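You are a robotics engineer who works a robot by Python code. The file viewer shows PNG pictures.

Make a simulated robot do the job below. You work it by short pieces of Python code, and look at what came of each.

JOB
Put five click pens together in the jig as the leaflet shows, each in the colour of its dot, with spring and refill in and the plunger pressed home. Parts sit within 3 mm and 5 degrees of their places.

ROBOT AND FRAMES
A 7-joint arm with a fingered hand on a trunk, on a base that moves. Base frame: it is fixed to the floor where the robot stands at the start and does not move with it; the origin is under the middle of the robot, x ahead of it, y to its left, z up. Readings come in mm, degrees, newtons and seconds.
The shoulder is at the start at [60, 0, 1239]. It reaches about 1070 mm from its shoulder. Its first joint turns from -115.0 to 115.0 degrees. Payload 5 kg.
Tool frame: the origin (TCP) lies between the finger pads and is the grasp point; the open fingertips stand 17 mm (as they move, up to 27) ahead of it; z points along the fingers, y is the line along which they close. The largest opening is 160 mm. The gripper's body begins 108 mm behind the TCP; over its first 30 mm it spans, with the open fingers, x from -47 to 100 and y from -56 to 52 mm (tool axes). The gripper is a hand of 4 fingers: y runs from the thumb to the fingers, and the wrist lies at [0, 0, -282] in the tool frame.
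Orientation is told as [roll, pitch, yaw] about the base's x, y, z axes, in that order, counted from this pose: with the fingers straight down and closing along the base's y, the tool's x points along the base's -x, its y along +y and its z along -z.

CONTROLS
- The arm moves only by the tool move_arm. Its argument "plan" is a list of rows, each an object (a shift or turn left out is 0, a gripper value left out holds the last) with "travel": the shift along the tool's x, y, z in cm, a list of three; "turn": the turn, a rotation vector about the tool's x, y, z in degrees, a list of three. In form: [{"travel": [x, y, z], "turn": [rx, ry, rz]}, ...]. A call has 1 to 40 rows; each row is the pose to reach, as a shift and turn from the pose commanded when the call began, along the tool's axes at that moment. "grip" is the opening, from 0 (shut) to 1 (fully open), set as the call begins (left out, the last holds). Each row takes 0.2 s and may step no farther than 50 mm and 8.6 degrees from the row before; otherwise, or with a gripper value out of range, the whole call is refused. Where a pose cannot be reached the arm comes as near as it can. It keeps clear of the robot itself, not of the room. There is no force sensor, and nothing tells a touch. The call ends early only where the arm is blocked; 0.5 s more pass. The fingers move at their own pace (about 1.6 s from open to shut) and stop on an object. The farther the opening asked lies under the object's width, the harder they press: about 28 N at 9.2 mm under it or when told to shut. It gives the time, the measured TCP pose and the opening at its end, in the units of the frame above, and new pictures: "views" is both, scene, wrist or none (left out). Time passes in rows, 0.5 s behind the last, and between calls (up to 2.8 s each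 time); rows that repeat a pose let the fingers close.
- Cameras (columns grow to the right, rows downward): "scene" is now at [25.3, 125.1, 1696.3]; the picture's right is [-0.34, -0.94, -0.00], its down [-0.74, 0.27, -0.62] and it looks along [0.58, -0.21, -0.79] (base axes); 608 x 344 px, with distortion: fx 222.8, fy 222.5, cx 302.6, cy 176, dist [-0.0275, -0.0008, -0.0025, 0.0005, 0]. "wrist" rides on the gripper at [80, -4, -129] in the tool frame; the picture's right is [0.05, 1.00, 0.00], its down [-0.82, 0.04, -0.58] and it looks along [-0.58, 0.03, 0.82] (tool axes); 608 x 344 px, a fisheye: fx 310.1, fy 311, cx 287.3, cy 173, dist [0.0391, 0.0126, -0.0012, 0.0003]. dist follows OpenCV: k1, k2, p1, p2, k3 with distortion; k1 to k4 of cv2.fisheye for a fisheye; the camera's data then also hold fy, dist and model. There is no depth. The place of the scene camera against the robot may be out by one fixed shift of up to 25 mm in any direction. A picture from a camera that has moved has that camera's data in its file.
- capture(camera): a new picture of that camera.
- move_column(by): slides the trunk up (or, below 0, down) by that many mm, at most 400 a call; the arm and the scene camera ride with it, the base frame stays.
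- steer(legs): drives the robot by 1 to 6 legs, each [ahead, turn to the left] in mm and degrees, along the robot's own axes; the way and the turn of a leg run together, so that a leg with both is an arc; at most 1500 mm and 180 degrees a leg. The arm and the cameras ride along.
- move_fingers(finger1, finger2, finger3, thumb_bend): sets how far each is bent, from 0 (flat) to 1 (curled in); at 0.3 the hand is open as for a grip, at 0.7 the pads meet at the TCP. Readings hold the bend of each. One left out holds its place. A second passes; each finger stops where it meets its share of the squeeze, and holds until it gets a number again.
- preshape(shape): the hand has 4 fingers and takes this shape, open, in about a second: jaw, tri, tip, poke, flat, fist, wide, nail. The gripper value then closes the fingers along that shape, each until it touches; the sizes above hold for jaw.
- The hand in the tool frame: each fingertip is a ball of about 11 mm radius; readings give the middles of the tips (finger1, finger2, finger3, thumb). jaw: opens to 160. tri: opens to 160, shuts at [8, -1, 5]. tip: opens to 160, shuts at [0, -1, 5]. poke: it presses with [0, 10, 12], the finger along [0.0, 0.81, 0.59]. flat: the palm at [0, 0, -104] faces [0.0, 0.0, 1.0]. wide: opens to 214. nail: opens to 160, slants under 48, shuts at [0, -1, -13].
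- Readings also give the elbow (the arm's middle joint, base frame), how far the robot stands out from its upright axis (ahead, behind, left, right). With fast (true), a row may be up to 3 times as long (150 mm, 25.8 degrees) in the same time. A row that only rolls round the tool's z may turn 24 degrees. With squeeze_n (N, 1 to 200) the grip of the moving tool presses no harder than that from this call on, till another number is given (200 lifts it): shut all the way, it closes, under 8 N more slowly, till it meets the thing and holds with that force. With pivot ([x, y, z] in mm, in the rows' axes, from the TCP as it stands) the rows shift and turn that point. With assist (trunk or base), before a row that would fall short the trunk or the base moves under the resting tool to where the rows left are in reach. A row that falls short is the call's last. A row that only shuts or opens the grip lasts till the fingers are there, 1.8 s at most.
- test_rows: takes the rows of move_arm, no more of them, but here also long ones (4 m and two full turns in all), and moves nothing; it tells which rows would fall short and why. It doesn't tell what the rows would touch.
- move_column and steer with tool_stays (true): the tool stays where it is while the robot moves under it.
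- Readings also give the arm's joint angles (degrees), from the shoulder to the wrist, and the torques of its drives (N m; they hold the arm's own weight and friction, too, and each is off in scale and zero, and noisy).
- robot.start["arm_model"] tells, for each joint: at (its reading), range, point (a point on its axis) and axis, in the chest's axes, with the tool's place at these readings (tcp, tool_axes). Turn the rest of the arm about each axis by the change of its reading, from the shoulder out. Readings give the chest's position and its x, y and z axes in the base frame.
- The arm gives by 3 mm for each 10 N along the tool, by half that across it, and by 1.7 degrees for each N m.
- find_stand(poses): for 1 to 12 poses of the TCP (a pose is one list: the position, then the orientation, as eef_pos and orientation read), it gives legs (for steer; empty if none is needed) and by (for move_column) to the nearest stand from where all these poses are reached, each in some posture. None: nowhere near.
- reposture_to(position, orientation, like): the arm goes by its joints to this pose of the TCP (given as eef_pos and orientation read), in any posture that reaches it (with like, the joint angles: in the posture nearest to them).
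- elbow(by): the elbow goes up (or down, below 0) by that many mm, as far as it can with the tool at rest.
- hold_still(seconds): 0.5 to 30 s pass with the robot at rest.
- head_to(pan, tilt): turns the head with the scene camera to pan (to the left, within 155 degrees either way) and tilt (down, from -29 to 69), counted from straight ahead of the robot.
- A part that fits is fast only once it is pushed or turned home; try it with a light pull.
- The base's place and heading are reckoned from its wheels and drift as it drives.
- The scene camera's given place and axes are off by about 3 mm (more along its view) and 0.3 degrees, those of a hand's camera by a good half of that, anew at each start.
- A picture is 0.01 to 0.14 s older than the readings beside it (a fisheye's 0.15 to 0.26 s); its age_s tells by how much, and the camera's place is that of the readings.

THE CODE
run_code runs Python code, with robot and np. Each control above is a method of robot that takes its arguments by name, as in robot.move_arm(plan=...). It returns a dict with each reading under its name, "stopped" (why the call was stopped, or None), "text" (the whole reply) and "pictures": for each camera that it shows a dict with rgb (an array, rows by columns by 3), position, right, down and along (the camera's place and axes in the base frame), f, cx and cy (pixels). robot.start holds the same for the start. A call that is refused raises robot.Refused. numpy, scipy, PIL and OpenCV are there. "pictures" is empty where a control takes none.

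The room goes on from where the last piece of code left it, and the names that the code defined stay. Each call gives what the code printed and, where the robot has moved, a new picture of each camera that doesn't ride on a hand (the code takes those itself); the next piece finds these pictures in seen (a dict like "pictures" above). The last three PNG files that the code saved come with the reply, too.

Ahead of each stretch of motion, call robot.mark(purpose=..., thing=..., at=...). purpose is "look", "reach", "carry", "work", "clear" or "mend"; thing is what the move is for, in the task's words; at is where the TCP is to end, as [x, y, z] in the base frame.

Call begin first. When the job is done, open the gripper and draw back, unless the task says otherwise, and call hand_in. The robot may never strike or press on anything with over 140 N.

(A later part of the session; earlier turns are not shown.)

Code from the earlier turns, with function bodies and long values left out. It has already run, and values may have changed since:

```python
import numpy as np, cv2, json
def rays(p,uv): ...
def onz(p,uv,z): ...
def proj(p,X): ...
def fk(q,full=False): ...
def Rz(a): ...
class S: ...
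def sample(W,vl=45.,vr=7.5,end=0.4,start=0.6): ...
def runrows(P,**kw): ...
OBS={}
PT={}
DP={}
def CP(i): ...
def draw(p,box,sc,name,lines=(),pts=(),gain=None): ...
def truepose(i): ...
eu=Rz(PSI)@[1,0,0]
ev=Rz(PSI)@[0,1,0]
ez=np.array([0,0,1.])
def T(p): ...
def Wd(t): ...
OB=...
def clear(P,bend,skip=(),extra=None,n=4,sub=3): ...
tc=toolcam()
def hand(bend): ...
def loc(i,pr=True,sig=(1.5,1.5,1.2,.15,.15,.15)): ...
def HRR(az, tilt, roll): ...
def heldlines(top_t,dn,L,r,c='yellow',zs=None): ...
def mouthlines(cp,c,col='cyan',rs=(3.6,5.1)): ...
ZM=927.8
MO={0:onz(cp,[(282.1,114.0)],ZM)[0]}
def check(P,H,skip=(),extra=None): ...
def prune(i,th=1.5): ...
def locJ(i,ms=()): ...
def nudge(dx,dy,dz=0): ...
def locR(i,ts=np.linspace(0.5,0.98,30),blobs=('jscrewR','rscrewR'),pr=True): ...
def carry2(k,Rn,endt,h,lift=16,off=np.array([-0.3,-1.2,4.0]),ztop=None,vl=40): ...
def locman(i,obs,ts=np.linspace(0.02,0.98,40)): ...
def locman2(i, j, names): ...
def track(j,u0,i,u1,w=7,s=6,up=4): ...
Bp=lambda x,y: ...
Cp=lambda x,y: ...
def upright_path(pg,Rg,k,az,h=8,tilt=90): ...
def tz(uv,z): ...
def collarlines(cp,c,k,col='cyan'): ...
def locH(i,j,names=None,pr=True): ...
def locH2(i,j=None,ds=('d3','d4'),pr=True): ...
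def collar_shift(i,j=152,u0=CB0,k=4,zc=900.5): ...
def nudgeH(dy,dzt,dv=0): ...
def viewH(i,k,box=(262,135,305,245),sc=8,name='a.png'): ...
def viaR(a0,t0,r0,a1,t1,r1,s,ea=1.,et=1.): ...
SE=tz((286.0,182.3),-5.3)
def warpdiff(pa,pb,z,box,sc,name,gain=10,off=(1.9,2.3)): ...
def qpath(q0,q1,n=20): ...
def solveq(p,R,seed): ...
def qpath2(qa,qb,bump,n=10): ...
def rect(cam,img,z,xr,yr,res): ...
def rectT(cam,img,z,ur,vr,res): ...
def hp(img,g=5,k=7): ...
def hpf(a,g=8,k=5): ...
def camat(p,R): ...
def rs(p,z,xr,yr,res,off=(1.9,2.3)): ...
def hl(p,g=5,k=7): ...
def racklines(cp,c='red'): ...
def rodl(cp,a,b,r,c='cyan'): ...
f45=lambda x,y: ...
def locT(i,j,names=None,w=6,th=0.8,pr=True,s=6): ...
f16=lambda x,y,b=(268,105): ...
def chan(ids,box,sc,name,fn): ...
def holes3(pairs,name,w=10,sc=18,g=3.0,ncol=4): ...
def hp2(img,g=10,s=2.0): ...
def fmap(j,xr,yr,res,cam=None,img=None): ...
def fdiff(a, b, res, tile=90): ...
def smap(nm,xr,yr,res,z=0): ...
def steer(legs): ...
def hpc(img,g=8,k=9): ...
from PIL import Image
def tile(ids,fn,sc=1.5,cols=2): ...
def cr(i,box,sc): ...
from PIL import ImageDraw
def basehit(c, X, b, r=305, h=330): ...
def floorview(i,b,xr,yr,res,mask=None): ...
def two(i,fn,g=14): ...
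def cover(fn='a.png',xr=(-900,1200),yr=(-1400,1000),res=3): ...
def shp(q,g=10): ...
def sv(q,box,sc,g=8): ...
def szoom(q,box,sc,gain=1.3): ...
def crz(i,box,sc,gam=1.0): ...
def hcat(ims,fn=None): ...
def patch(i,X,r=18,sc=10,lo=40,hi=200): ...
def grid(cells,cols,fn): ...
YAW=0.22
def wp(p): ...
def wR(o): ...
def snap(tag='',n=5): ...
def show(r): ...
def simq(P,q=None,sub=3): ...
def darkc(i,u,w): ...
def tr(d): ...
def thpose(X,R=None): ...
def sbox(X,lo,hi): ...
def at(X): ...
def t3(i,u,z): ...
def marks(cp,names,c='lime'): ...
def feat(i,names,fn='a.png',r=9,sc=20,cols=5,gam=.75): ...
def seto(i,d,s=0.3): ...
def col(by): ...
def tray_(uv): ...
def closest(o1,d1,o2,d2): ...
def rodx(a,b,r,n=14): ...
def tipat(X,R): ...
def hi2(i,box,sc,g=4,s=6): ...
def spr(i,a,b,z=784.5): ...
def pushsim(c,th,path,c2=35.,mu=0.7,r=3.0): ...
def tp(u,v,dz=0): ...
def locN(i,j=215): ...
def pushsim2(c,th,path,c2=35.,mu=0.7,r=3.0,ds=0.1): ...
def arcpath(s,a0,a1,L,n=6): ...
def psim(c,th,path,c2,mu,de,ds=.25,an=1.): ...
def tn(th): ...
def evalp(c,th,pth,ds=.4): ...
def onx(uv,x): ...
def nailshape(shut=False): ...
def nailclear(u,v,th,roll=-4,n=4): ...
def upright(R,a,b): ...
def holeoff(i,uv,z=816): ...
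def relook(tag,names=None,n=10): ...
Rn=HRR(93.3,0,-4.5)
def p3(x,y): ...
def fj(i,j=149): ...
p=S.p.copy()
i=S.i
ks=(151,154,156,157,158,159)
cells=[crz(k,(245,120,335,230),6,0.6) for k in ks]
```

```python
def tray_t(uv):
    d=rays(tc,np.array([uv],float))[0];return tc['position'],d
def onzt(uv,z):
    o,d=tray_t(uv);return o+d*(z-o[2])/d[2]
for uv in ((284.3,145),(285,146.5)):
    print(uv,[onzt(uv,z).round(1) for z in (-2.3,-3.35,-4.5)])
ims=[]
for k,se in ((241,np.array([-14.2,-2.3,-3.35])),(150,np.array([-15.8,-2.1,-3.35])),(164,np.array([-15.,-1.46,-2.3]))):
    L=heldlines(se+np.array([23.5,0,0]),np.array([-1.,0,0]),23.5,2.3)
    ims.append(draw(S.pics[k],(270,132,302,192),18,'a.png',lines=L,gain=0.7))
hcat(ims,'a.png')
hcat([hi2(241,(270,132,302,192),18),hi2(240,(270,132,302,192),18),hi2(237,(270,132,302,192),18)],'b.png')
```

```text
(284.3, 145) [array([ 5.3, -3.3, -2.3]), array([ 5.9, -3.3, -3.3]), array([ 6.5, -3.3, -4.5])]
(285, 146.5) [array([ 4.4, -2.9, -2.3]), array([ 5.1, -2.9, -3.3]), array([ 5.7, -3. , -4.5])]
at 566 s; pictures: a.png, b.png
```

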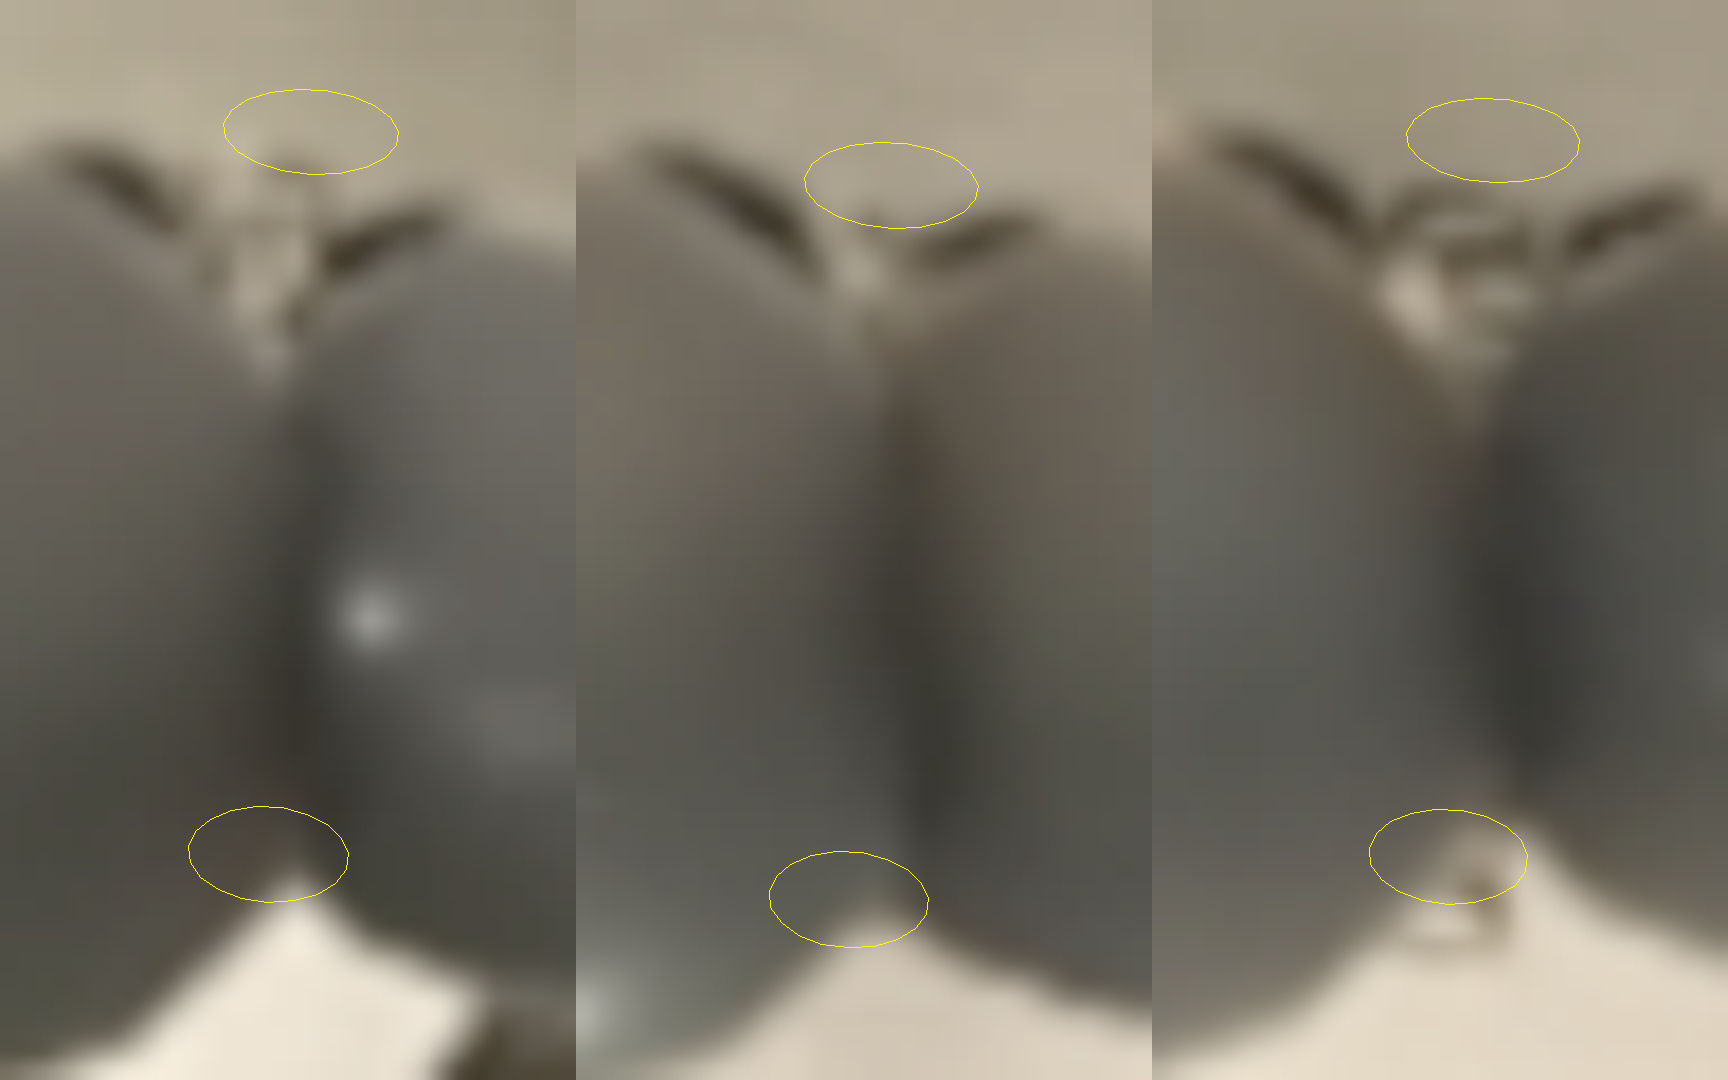

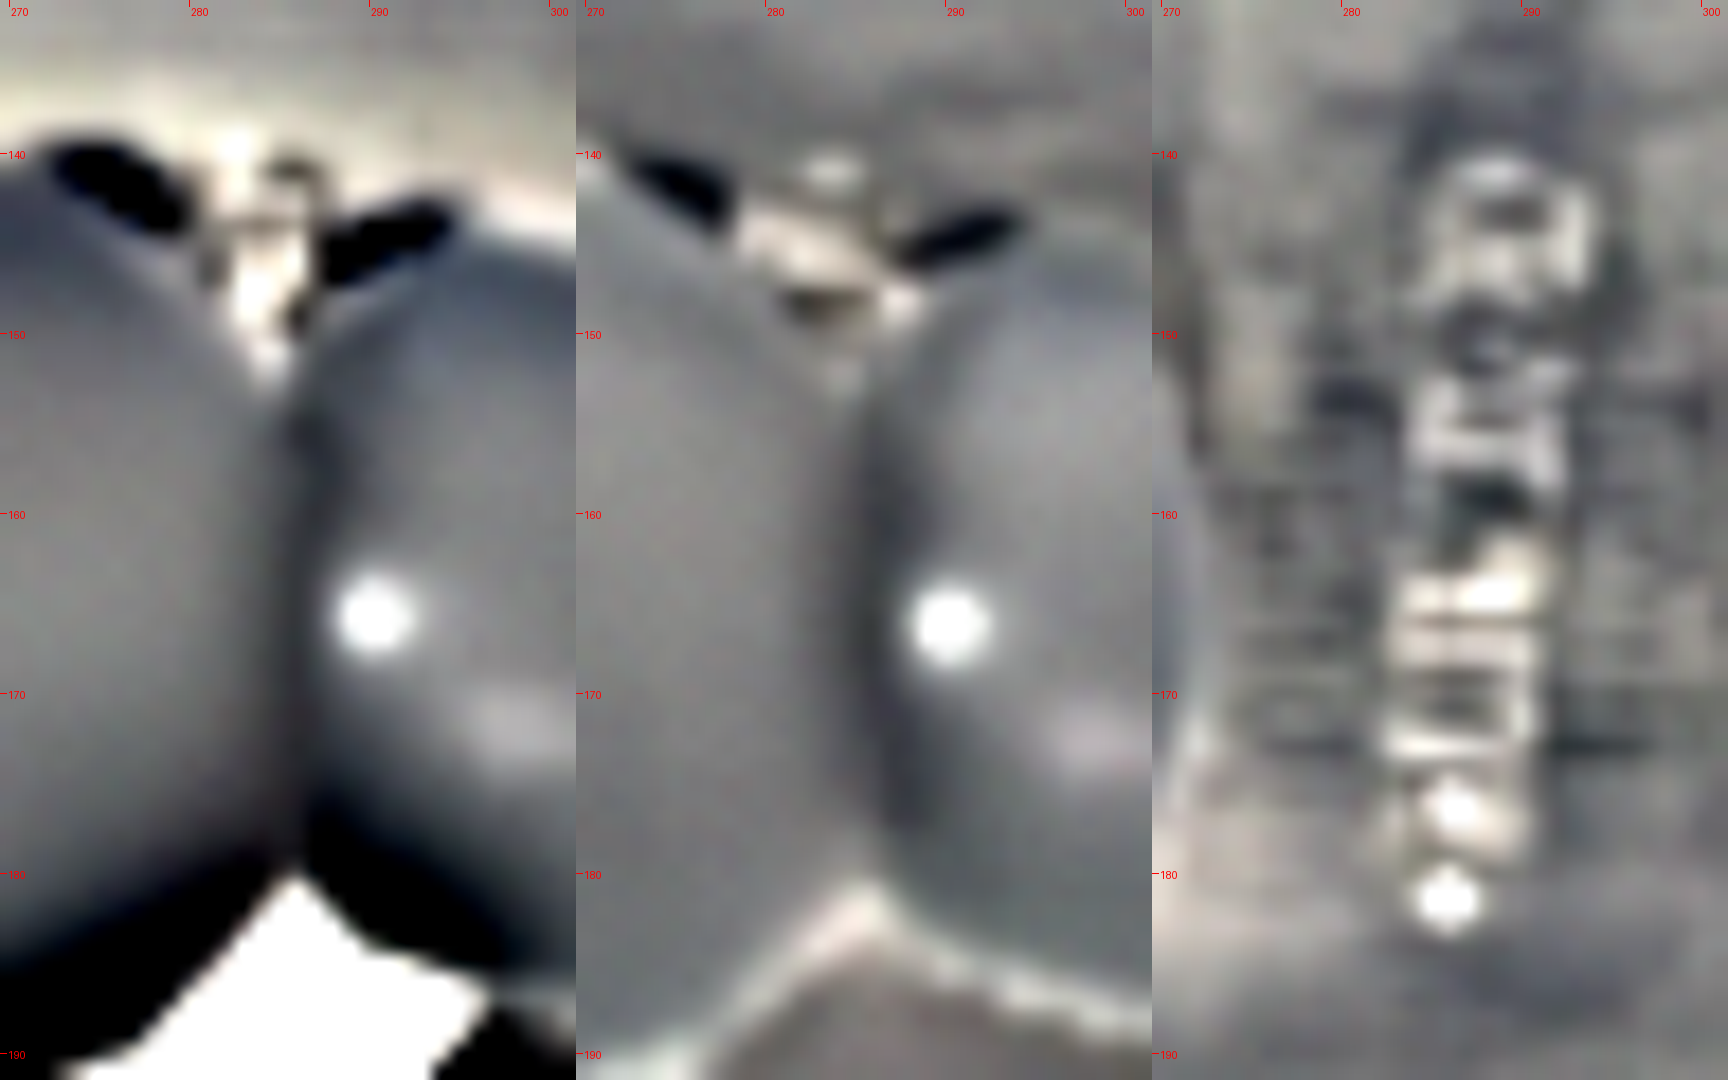

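```python
SE=np.array([-14.8,-3.4,-3.25])
print(S.off, [k for k in OB])
HN=nailshape(True)
for az in (6,8,10,12,14,16):
    R=HRR(az,90,0);p=MO[3]-R@(SE+[5.2,0,0]);o=[]
    for sh in (HN,{**HN,'f2':[(61,-52),(36,-19),(12,-12)],'th':[(-67,-50),(-40,-17),(-16.5,-14)]}):
        C,N=hand(sh);X=T(p+C[:,:3]@R.T)
        o.append([(k,round(float((OB[k](X)-C[:,3]).min()),1),N[(OB[k](X)-C[:,3]).argmin()]) for k in ('bar2','bar4')])
    print(az,o)
RL=HRR(11,90,0)
pe=MO[3]+ez*10-RL@SE-np.array([1.5,2.0,2.5])
print(T(pe))
W=[(S.p+ez*45,S.R),(Wd([550,-640,935]),HRR(76,12,-4)),(Wd([555,-540,985]),HRR(48,42,-2)),(Wd([562,-420,990]),HRR(22,74,-1)),(pe+ez*18+(-8)*ev,HRR(12,88,0)),(pe,RL)]
P=sample(W,vl=35,vr=7,start=0.5,end=0.3)
check(P,HN)
print(simq(P)[::3].round()[::3])
```

```text
[ 1.6  -0.57  2.43] ['table', 'jig', 'tray', 'rack1', 'rack2', 'rack3', 'rf0', 'pl0', 'rf1', 'pl1', 'rf2', 'pl2', 'rf3', 'pl3', 'pl4', 'bar2', 'bar4', 'bar0', 'bar3', 'bar1', 'leaflet', 'ntable', 'plate1', 'plate2', 'plate3', 'railB', 'railF', 'spine', 'teal', 'teal2', 'teal3', 'knob00', 'knob01', 'knob02', 'knob10', 'knob11', 'knob12', 'sign', 'rf4']
6 [[('bar2', 3.8, 'thmid'), ('bar4', 10.3, 'f2mid')], [('bar2', 2.3, 'thmid'), ('bar4', 8.8, 'f2mid')]]
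8 [[('bar2', 4.7, 'thmid'), ('bar4', 9.2, 'f2mid')], [('bar2', 3.2, 'thmid'), ('bar4', 7.6, 'f2mid')]]
10 [[('bar2', 5.7, 'thmid'), ('bar4', 8.1, 'f2mid')], [('bar2', 4.2, 'thmid'), ('bar4', 6.4, 'f2mid')]]
12 [[('bar2', 6.6, 'thmid'), ('bar4', 7.1, 'f2mid')], [('bar2', 5.3, 'thmid'), ('bar4', 5.3, 'f2mid')]]
14 [[('bar2', 7.6, 'thmid'), ('bar4', 6.1, 'f2mid')], [('bar2', 6.4, 'thmid'), ('bar4', 4.2, 'f2mid')]]
16 [[('bar2', 8.7, 'thmid'), ('bar4', 5.1, 'f2mid')], [('bar2', 7.5, 'thmid'), ('bar4', 3.2, 'f2mid')]]
[ 567.19 -334.75  950.1 ]
q range [ 61.  59.  35.  88. -65. -40. -16.] [112. 125.  63. 141. -25.  52.  18.] max step [ 4.1 10.5  6.5  4.9  9.4  9.9  3.1]
21 rows; nearest: [(16.0, 'bar3', 'thtip', 20), (18.2, 'bar4', 'f2mid', 20), (18.3, 'bar2', 'thmid', 20), (30.9, 'plate3', 'f2tip', 0)]
every row is in reach
[[ 61.  67.  37.  88. -65.  46. -14.]
 [ 87.  63.  60. 110. -34.  36.   5.]
 [109. 118.  42. 139. -43. -39.  12.]]
at 566 s; pictures: scene
```

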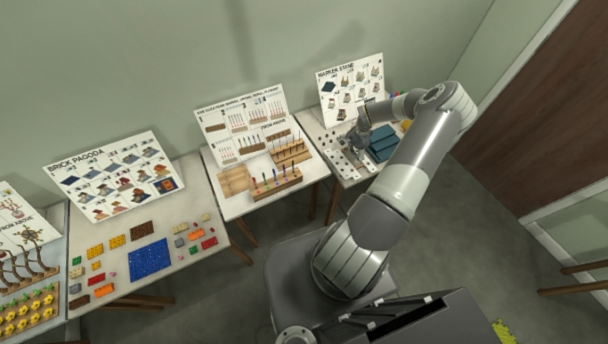

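```python
import copy
def withcol(dz,W):
    p0,l0=S.p.copy(),S.last
    try:
        S.p=S.p+ez*dz;S.last=dict(l0);S.last['chest position']=list(np.array(l0['chest position'])+ez*dz)
        P=sample(W,vl=35,vr=7,start=0.5,end=0.3);Q=simq(P);clear(P,HN)
        ch=wp(S.last['chest position']);Rc=Rz(YAW)@np.array(S.last['chest axes']).T
        for q in Q[::4].tolist()+[Q[-1]]:
            pt=fk(np.array(q),True)[3];print(np.round(q),T(Rc@pt[3]+ch).round(),T(Rc@pt[5]+ch).round())
    finally: S.p,S.last=p0,l0
W2=[(Wd([551,-620,962]),HRR(72,16,-4)),(Wd([555,-530,985]),HRR(47,43,-2)),(Wd([562,-420,988]),HRR(22,74,-1)),(pe+ez*18+(-8)*ev,HRR(12,88,0)),(pe,RL)]
withcol(105,W2)
withcol(0,W)
```

```text
19 rows; nearest: [(16.0, 'bar3', 'thtip', 18), (18.2, 'bar4', 'f2mid', 18), (18.3, 'bar2', 'thmid', 18), (44.1, 'bar1', 'thmid', 18)]
[ 62.  69.  38.  88. -64.  45. -12.] [ 240. -623. 1477.] [ 522. -693. 1209.]
[ 71.  68.  47.  97. -51.  42.   1.] [ 186. -639. 1485.] [ 486. -677. 1231.]
[ 86.  76.  54. 110. -40.  23.  10.] [  92. -664. 1436.] [ 403. -644. 1193.]
[100.  95.  52. 124. -38.  -6.  14.] [  -1. -655. 1306.] [ 323. -541. 1110.]
[128. 133.  32. 125. -72. -17.  15.] [ -83. -476. 1077.] [ 289. -372.  995.]
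[130. 137.  26. 119. -96. -24.  37.] [ -74. -453. 1058.] [ 288. -340.  949.]
21 rows; nearest: [(16.0, 'bar3', 'thtip', 20), (18.2, 'bar4', 'f2mid', 20), (18.3, 'bar2', 'thmid', 20), (30.9, 'plate3', 'f2tip', 0)]
[ 61.  67.  37.  88. -65.  46. -14.] [ 242. -618. 1383.] [ 524. -695. 1117.]
[ 69.  59.  47.  95. -52.  52.  -8.] [ 196. -612. 1437.] [ 511. -686. 1210.]
[ 83.  61.  57. 106. -37.  42.   3.] [ 118. -630. 1432.] [ 445. -676. 1214.]
[ 97.  72.  63. 125. -27.  12.  13.] [  27. -652. 1364.] [ 357. -601. 1153.]
[105.  97.  54. 140. -28. -26.  13.] [ -29. -645. 1190.] [ 297. -464. 1059.]
[112. 125.  35. 134. -57. -40.  18.] [ -41. -550. 1012.] [ 288. -340.  949.]
[112. 125.  35. 134. -57. -40.  18.] [ -41. -550. 1012.] [ 288. -340.  949.]
at 566 s; pictures: none, as the robot has not moved
```

```python
robot.mark(purpose='carry',thing='spring for the purple pen',at=[float(x) for x in pe-ez*15])
runrows(P);S.last=robot.hold_still(seconds=0.5)
snap('level over purple 3',10);i=S.i
print(S.last['fingertips'],fj(i)[:2],S.last['elbow'])
crz(i,(0,0,608,344),3,0.9).save('b.png')
hcat([crz(k,(255,125,315,215),10,0.6) for k in (i,151)],'a.png')
```

```text
t 571.6 stop None T [ 566.5 -332.9  950.4] w 0.0 q [88.4, 109.5, 35.8, 135.3, -46.4, -69.4, 39.9] chest 1259.1
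   err [-1.   1.7  0.3] [0.29 0.09 0.12]
pic 242 level over purple 3
[[30.6, 105.6, -0.7], [0.0, 4.1, -13.5], [-30.4, 105.7, -1.8], [-0.2, -11.5, -14.6]] [((np.float64(0.8), np.float64(0.2)), np.float32(0.9)), ((np.float64(-5.5), np.float64(-0.2)), np.float32(0.92))] [177.7, -616.1, 1101.5]
at 572 s; pictures: scene, b.png, a.png
```

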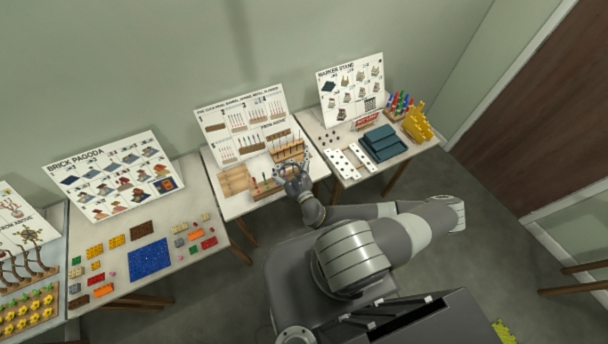

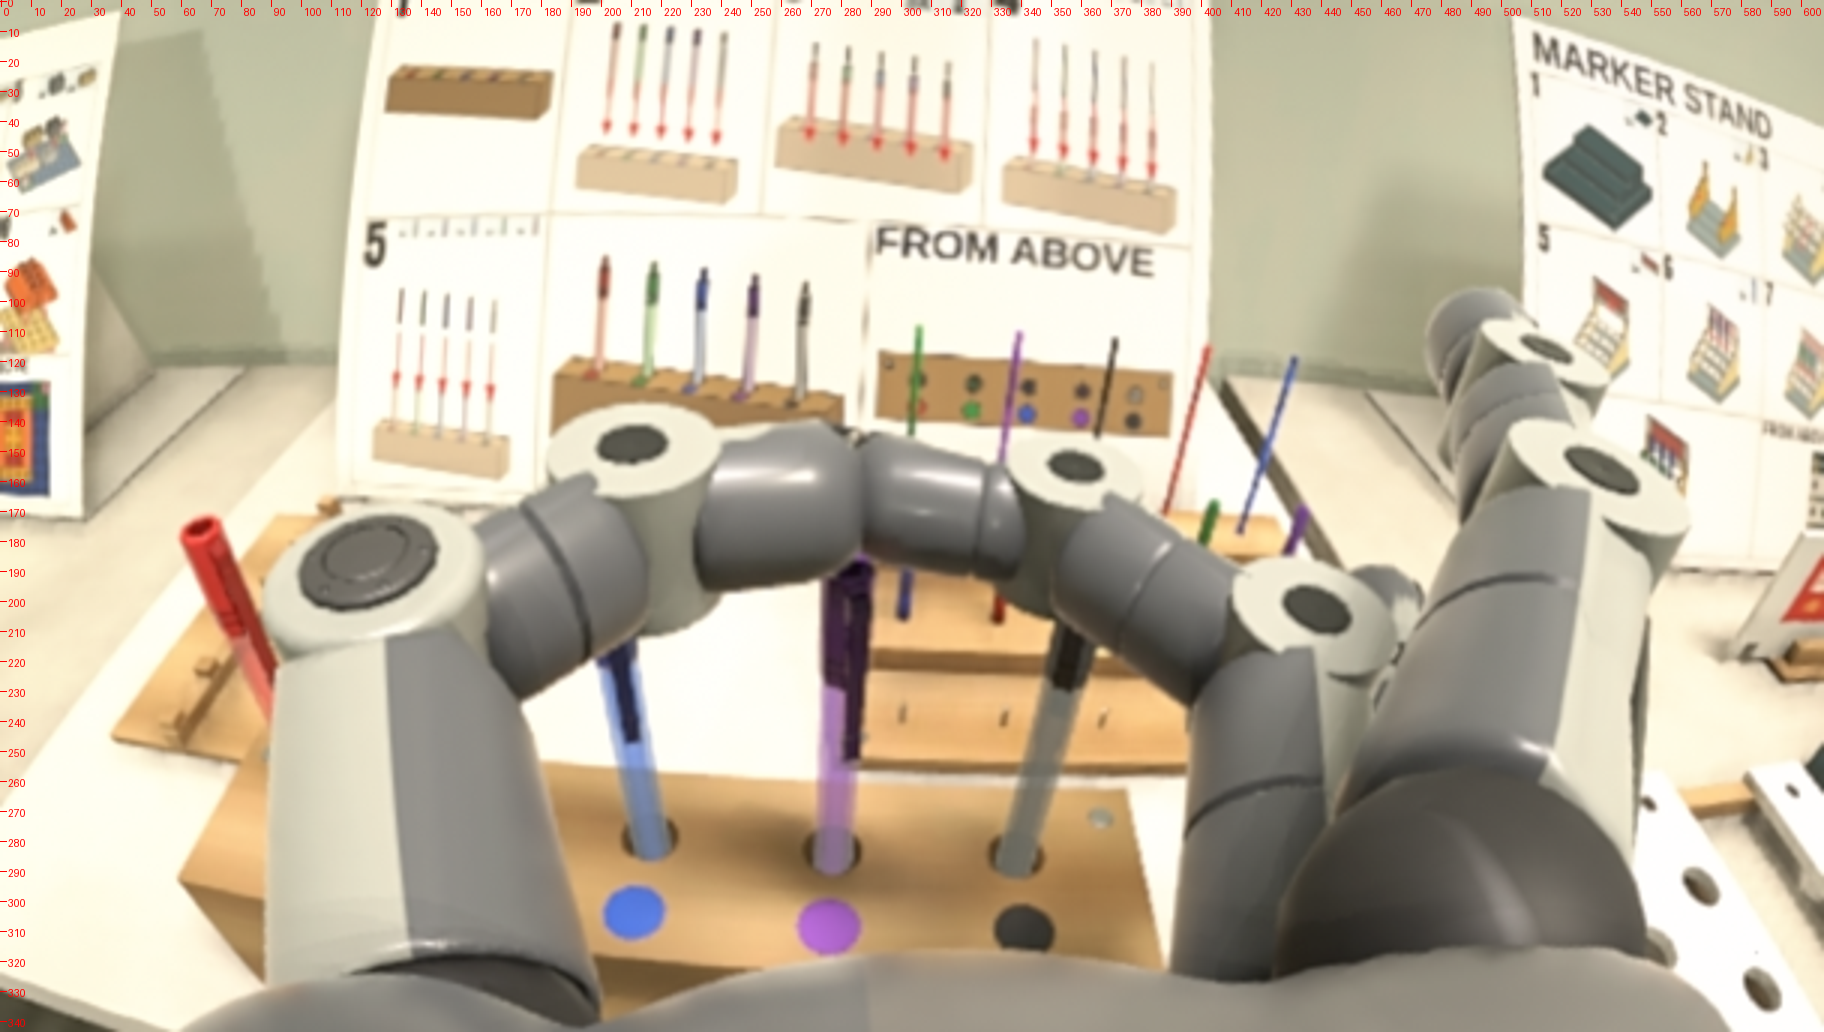

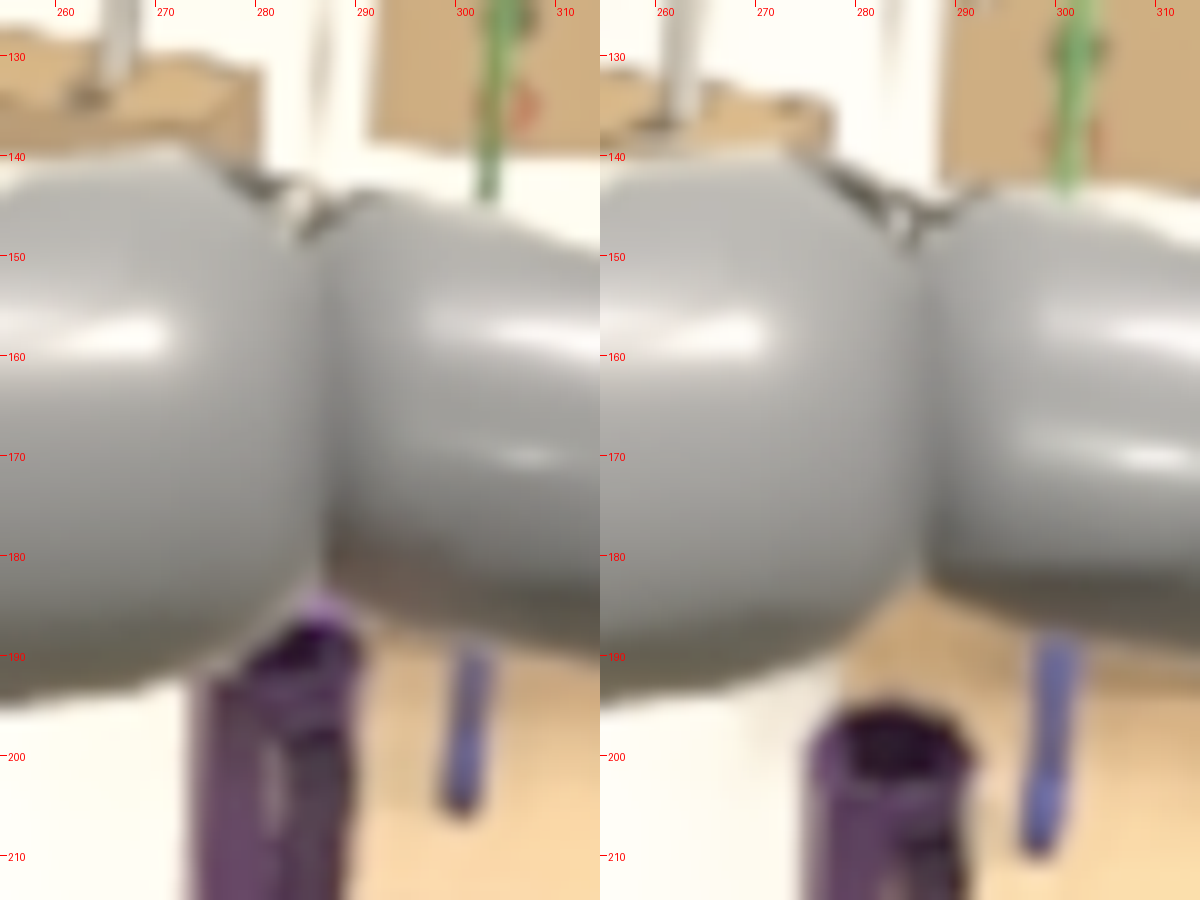

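```python
ks=(151,154,165,242)
cells=[crz(k,(270,132,302,160),24,0.8) for k in ks]
for c,k in zip(cells,ks): ImageDraw.Draw(c).text((350,30),str(k),fill='red');print(k,fj(k)[:2],S.pics[k]['tips'][1],S.pics[k]['tips'][3])
grid(cells,2,'a.png')
print([k for k in OBS if k[0]==151])
```

```text
151 [((np.float64(0.2), np.float64(0.2)), np.float32(0.91)), ((np.float64(-4.2), np.float64(0.0)), np.float32(0.84))] [-0.2, 5.3, -13.2] [0.1, -12.4, -15.4]
154 [((np.float64(0.5), np.float64(0.2)), np.float32(0.91)), ((np.float64(-4.0), np.float64(-0.5)), np.float32(0.93))] [-0.2, 5.3, -13.2] [0.1, -12.4, -15.4]
165 [((np.float64(0.5), np.float64(0.0)), np.float32(0.9)), ((np.float64(-0.8), np.float64(-0.5)), np.float32(0.82))] [0.2, 7.2, -11.1] [-0.2, -12.4, -13.5]
242 [((np.float64(0.8), np.float64(0.2)), np.float32(0.9)), ((np.float64(-5.5), np.float64(-0.2)), np.float32(0.92))] [0.0, 4.1, -13.5] [-0.2, -11.5, -14.6]
[(151, 'jscrewR'), (151, 'd2'), (151, 'h2'), (151, 'h3'), (151, 'h4'), (151, 'rf0t'), (151, 'rf1t'), (151, 'rf2t'), (151, 'rf3t'), (151, 'rf4t'), (151, 'm0')]
at 572 s; pictures: a.png
```

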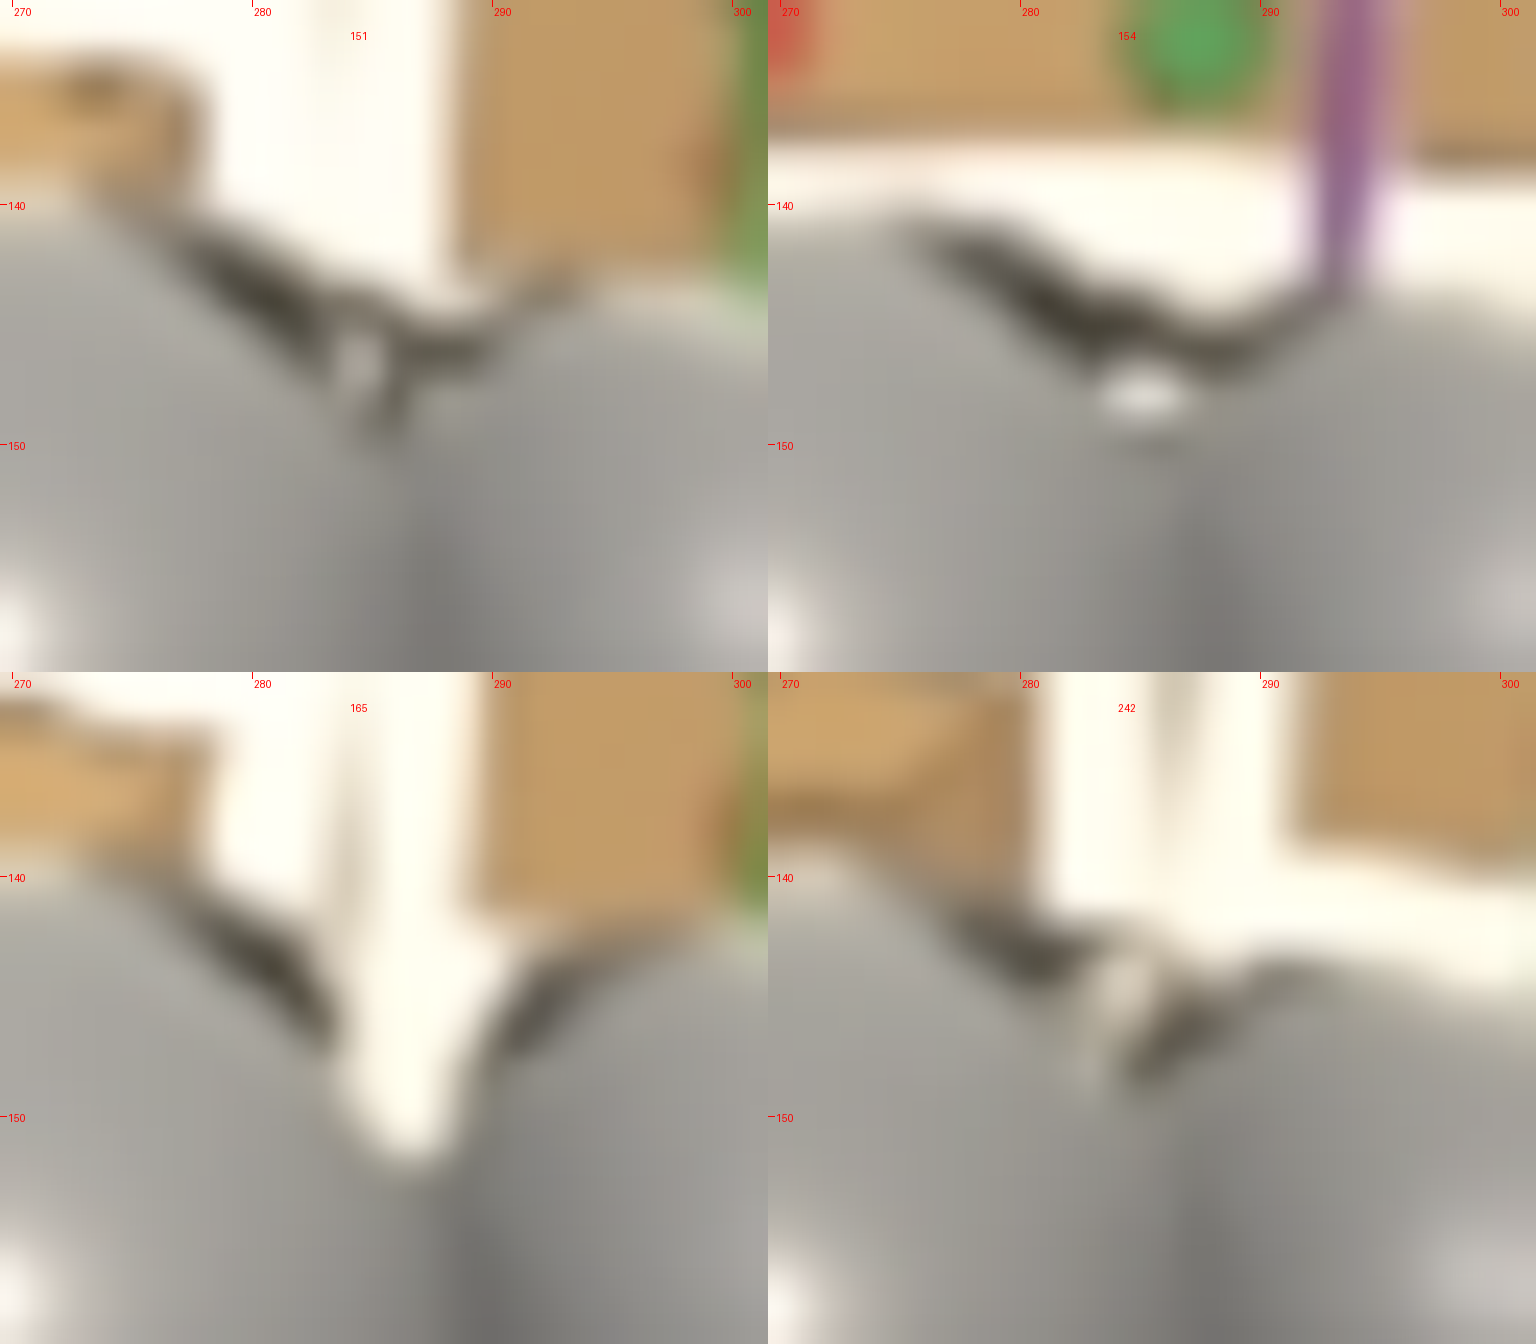

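```python
i=242
DP[i]=np.array([1.,2.5,1.5,0,0,0])
for n in ['jscrewR','d2','h2','h3','h4','rf0t','rf1t','rf2t','rf3t','m0']:
    u0=np.array(OBS[(151,n)][:2]);u1=u0+proj(CP(i),PT[n])[0]-proj(CP(151),PT[n])[0]
    u,sc=track(151,u0,i,u1,w=9 if n[0] in 'hd' else 6,s=8);print(n,u.round(1),round(float(sc),2))
    if sc>.75: OBS[(i,n)]=(u[0],u[1],OBS[(151,n)][2])
loc(i,sig=(3,3,3,.3,.3,.3))
pt,Rt=truepose(i);print(T(pt),Rt.T@(MO[3]-pt))
# black insertion: collar edge
for k in (154,155,156,157,158,159):
    X=Wd([567.6-4.6,-375,900.]);u0=proj(CP(159),X)[0];u1=proj(CP(k),X)[0]
    print(k,u0.round(1),u1.round(1))
cells=[crz(k,(265,160,305,240),10,0.7) for k in (156,157,158,159)];hcat(cells,'a.png')
```

```text
jscrewR [366.4 272. ] 0.76
d2 [211.2 303.8] 0.99
h2 [215.8 278.9] 0.99
h3 [276.7 283.5] 0.94
h4 [338.1 284.3] 0.95
rf0t [305.8 108.5] 0.99
rf1t [339.5 110.6] 0.99
rf2t [371.5 112.7] 0.99
rf3t [402.2 115.2] 0.98
m0 [ 66.4 175.3] 0.99
loc 242 [-1.71  0.4  -0.84 -0.04  0.16  0.11] sd [0.34 0.51 0.45] res {'jscrewR': [0.3, 0.3], 'd2': [-0.3, -0.2], 'h2': [0.5, -0.4], 'h3': [0.5, -1.2], 'h4': [0.0, 0.0], 'rf0t': [0.4, 0.1], 'rf1t': [-0.2, 0.2], 'rf2t': [-0.4, 0.5], 'rf3t': [-0.2, 0.8], 'm0': [-1.1, 1.0]}
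[ 566.21 -332.21  951.6 ] [-23.82  -2.39  -0.3 ]
154 [280.8 221.4] [284.4 231.8]
155 [280.8 221.4] [282.5 233.1]
156 [280.8 221.4] [280.9 232. ]
157 [280.8 221.4] [280.8 225.3]
158 [280.8 221.4] [280.7 221.4]
159 [280.8 221.4] [280.8 221.4]
at 572 s; pictures: a.png
```

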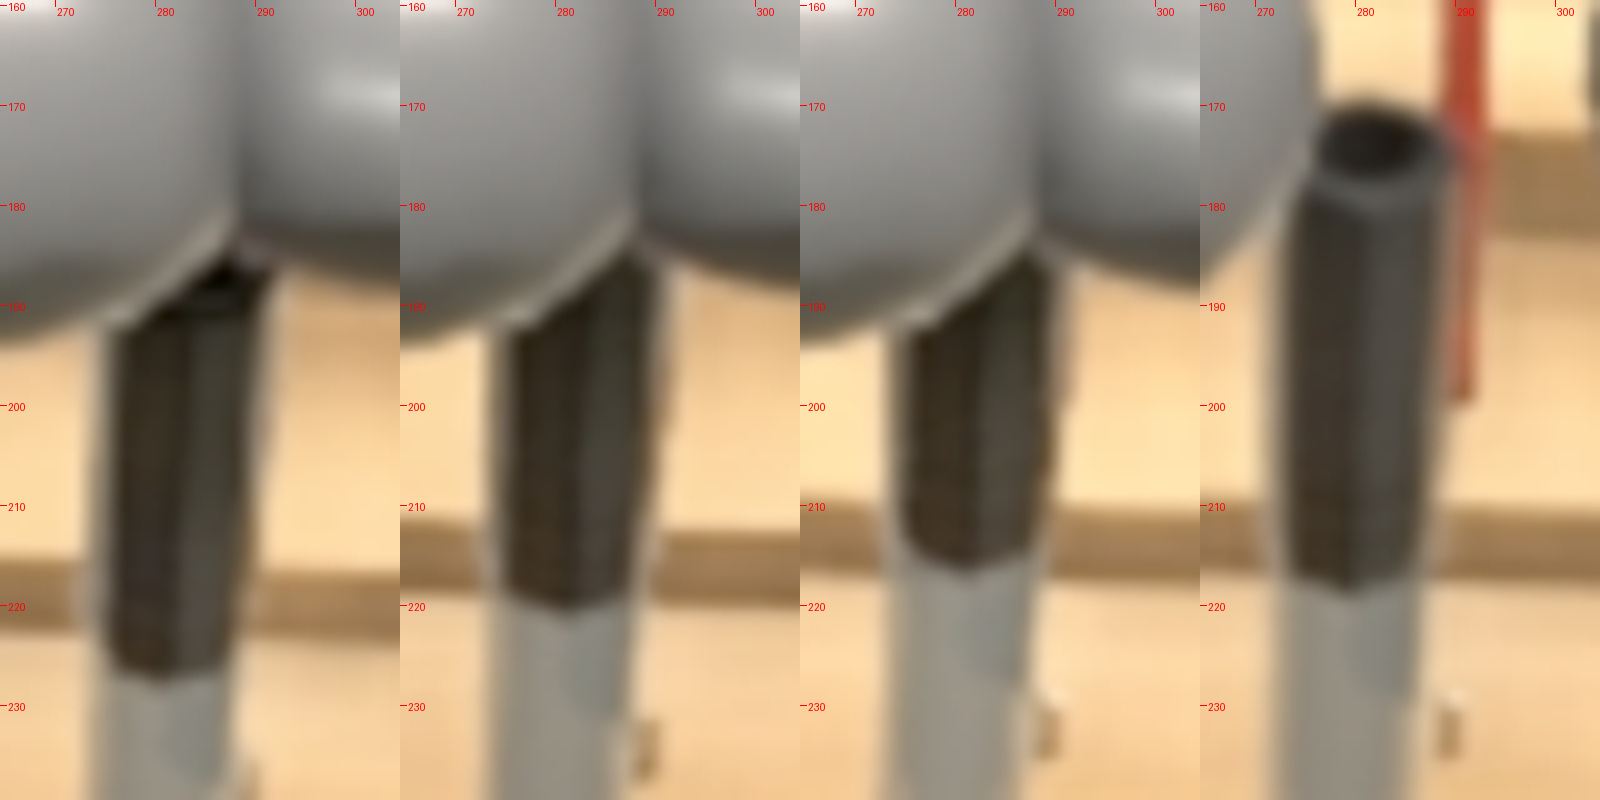

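```python
def mtool(i,uv,z=None):
    X=onz(CP(i),uv,ZM if z is None else z)[0];pt,Rt=truepose(i);return X,Rt.T@(X-pt)
X,t=mtool(159,(281.5,174.3));print(T(X),t)
ims=[draw(S.pics[159],(266,160,298,190),22,'a.png',lines=mouthlines(CP(159),X,rs=(3.2,4.6)),gain=0.6)]
X,t=mtool(151,(283.6,199.3));print(T(X),t)
ims.append(draw(S.pics[151],(266,185,298,215),22,'a.png',lines=mouthlines(CP(151),X,rs=(3.2,4.6)),gain=0.6))
X,t=mtool(242,(282.6,190.0));print(T(X),t)
ims.append(draw(S.pics[242],(266,175,298,205),22,'a.png',lines=mouthlines(CP(242),X,rs=(3.2,4.6)),gain=0.6))
ims+= [draw(S.pics[k],b,22,'a.png',gain=0.6) for k,b in ((159,(266,160,298,190)),(151,(266,185,298,215)),(242,(266,175,298,205)))]
g=Image.new('RGB',(704*3,660*2))
for n,im in enumerate(ims): g.paste(im,(n%3*704,n//3*660))
g.resize((1900,1187)).save('a.png')
```

```text
[ 568.39 -374.27  927.8 ] [-10.57  -3.95  -4.43]
[ 566.54 -328.96  927.8 ] [-28.49  -2.09  -2.56]
[ 565.66 -329.21  927.8 ] [-23.82  -2.87  -0.37]
at 572 s; pictures: a.png
```

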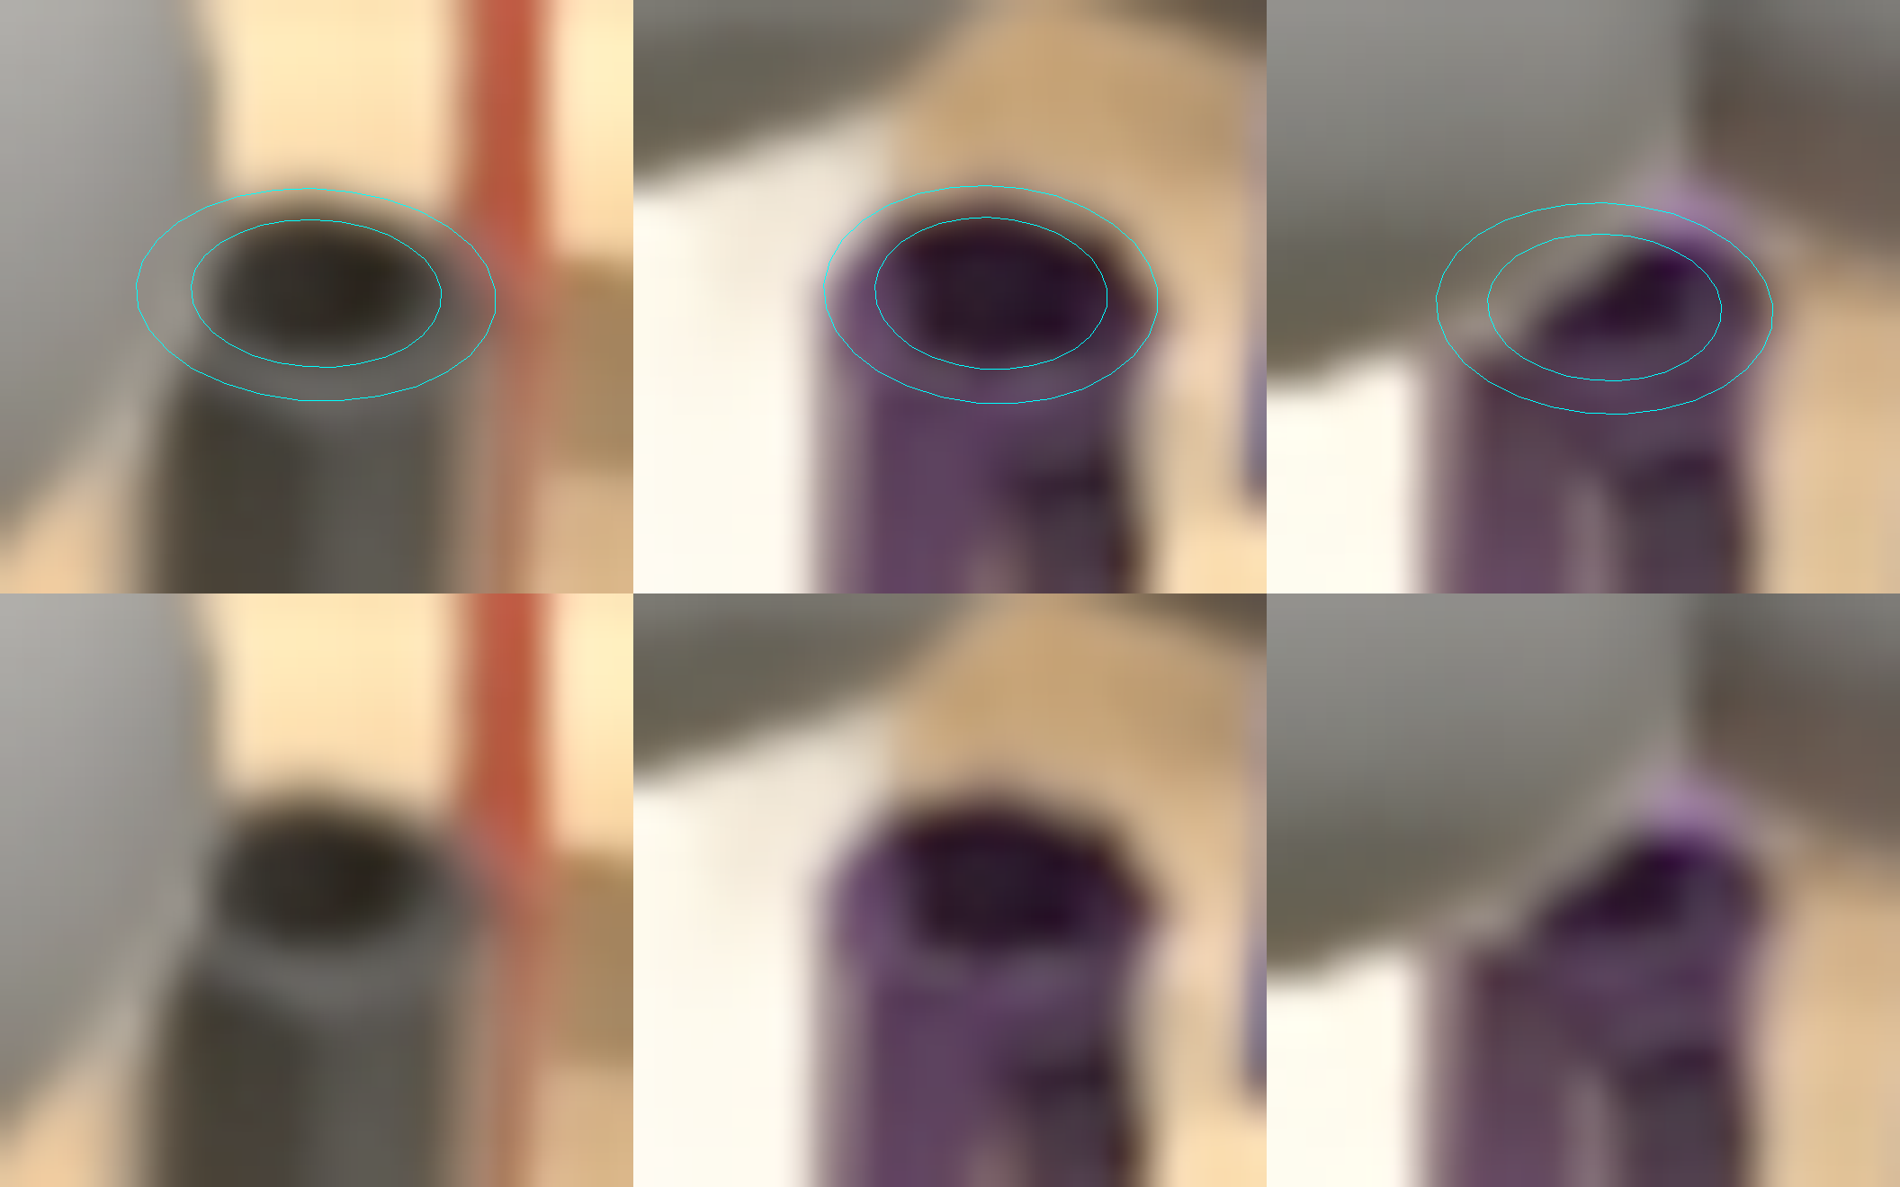

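```python
def onu(cp,uv,u):
    o=T(cp['position']);d=T(cp['position']+rays(cp,np.array([uv],float))[0])-o
    return Wd(o+d*(u-o[0])/d[0])
def onleaf(cp,uv):
    o=T(cp['position']);d=T(cp['position']+rays(cp,np.array([uv],float))[0])-o
    s=(776+0.577*(o[2]-781)-o[0])/(d[0]-0.577*d[2]);return Wd(o+d*s)
c151=CP(151)
LV={}
for n,uv,w in (('Lh2',(217,288),10),('Lh3',(277.5,291),10),('Lh4',(338.5,291),10),('Ld2',(213,311.5),11),('Lscr',(366,277),6),('Ljc',(374,268),7),('Ljl',(61,303),8)):
    LV[n]=(onz(c151,uv,837)[0],uv,w)
for n,uv in (('Lr0',(303.3,113)),('Lr1',(336.7,115.3)),('Lr2',(368.5,117.3)),('Lr3',(399.3,120))): LV[n]=(onu(c151,uv,742.3),uv,5)
for n,uv in (('Lf1',(120,85)),('Lf2',(294,83)),('Lf3',(377,88)),('Lf4',(150,33)),('Lf5',(215,60)),('Lf6',(360,65)),('Lf7',(145,150)),('Lf8',(374,137))): LV[n]=(onleaf(c151,uv),uv,9)
for n,uv in (('Ls0',(299,242)),('Ls1',(333,243)),('Ls2',(365.5,243.5))): LV[n]=(onz(c151,uv,789)[0],uv,5)
LV['Lm0']=(onz(c151,(66,187.5),ZM)[0],(66,187.5),8)
LV['Lclip']=(onu(c151,(285,260),560.5),(285,260),6)
LV['Lcol']=(onu(c151,(279,238),562.),(279,238),6)
LV['Lcb']=(onu(c151,(209,256),562.),(209,256),7)
LV['Lck']=(onu(c151,(353,237),563.),(353,237),7)
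for n,(X,uv,w) in LV.items(): PT[n]=X
def locL(i,init,skip=(),s=6):
    DP[i]=np.array(init,float)
    for k in [k for k in OBS if k[0]==i]: del OBS[k]
    for n,(X,uv,w) in LV.items():
        if n in skip: continue
        u1=proj(CP(i),X)[0]
        if not(w+2<u1[0]<606-w and w+2<u1[1]<342-w): continue
        u,sc=track(151,np.array(uv,float),i,u1,w=w,s=s)
        if sc>.85: OBS[(i,n)]=(u[0],u[1],0.25)
    loc(i,False,sig=(4,4,4,.4,.4,.4));prune(i,1.2);loc(i,sig=(4,4,4,.4,.4,.4))
locL(242,DP[242].copy())
M3=onz(c151,(283.6,199.4),ZM)[0]
pt,Rt=truepose(242);print(T(pt),Rt.T@(M3-pt),proj(CP(242),M3),mtool(242,(282.3,188.3)))
```

```text
loc 242 [-1.65  0.45 -0.91 -0.04  0.15  0.08] sd [0.1  0.1  0.13] res {'Lh2': [0.0, 0.1], 'Lh3': [0.3, -1.0], 'Lh4': [0.1, 0.0], 'Ld2': [0.0, 0.1], 'Ljl': [-0.1, -0.1], 'Lr0': [0.2, -0.3], 'Lr1': [-0.0, 0.2], 'Lr2': [-0.0, 0.2], 'Lr3': [-0.0, 0.2], 'Lf1': [-0.1, 0.0], 'Lf2': [0.2, -0.0], 'Lf3': [-0.1, -0.0], 'Lf4': [-0.1, 0.0], 'Lf5': [-0.1, -0.0], 'Lf6': [-0.1, -0.0], 'Lf7': [-0.1, 0.0], 'Lf8': [0.5, -0.0], 'Ls0': [-0.0, 0.3], 'Ls1': [-0.2, 0.3], 'Ls2': [0.3, -1.0], 'Lm0': [-0.1, 0.0], 'Lcol': [0.1, 0.3], 'Lcb': [0.0, -0.2], 'Lck': [-0.4, -0.0]}
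[ 566.28 -332.18  951.53] [-23.75  -3.06   0.35] [[282.26 189.05]] (array([ 616.79, -222.26,  927.8 ]), array([-23.74,  -3.05,   1.01]))
at 572 s; pictures: none, as the robot has not moved
```

```python
M3=M3+0.2*eu
SE=np.array([-15.4,-3.35,-3.2])
def lstat(i,M=None):
    pt,Rt=truepose(i);t=Rt.T@((M3 if M is None else M)-pt);print('mouth tool',t.round(2),'gap %.1f'%(SE[0]-t[0]),'need y,z',(t-SE)[1:].round(2));return t
t=lstat(242)
d=S.R@np.array([0,t[1]-SE[1],t[2]-SE[2]])-ez*4.5
runrows([(S.p+d*[1,1,.5],S.R),(S.p+d,S.R)]);S.last=robot.hold_still(seconds=0.5)
snap('over purple 3b',10);i=S.i
locL(i,DP[242],skip=('Lh3','Ls2'));lstat(i)
hcat([crz(k,(255,125,315,260),7,0.7) for k in (242,i,156)],'a.png')
```

```text
mouth tool [-23.74  -3.06   0.55] gap 8.3 need y,z [0.29 3.75]
t 572.7 stop None T [ 571.9 -336.1  947.6] w 0.0 q [88.0, 109.7, 36.2, 134.4, -46.4, -68.9, 40.2] chest 1259.1
   err [ 1.1 -0.9  2. ] [0.34 0.22 0.12]
pic 243 over purple 3b
loc 243 [-2.09 -0.81 -0.26 -0.03  0.07  0.06] sd [0.1  0.1  0.12] res {'Lh2': [-0.1, 0.1], 'Lh4': [0.2, 0.1], 'Ld2': [0.1, -0.1], 'Ljc': [0.0, -1.0], 'Ljl': [-0.0, -0.1], 'Lr0': [-0.0, -0.0], 'Lr1': [-0.1, 0.2], 'Lr2': [-0.1, 0.2], 'Lr3': [0.1, -0.1], 'Lf1': [0.0, 0.1], 'Lf2': [0.2, 0.0], 'Lf3': [0.1, 0.2], 'Lf4': [-0.1, -0.1], 'Lf5': [-0.3, -0.1], 'Lf6': [-0.1, 0.0], 'Lf7': [-0.1, -0.1], 'Lf8': [0.6, -0.1], 'Ls0': [-0.2, 0.1], 'Ls1': [-0.0, 0.4], 'Lm0': [-0.1, 0.2], 'Lcol': [0.2, 0.2], 'Lcb': [0.0, -0.4], 'Lck': [-0.3, -0.0]}
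mouth tool [-19.95  -4.26  -3.73] gap 4.5 need y,z [-0.91 -0.53]
at 573 s; pictures: scene, a.png
```

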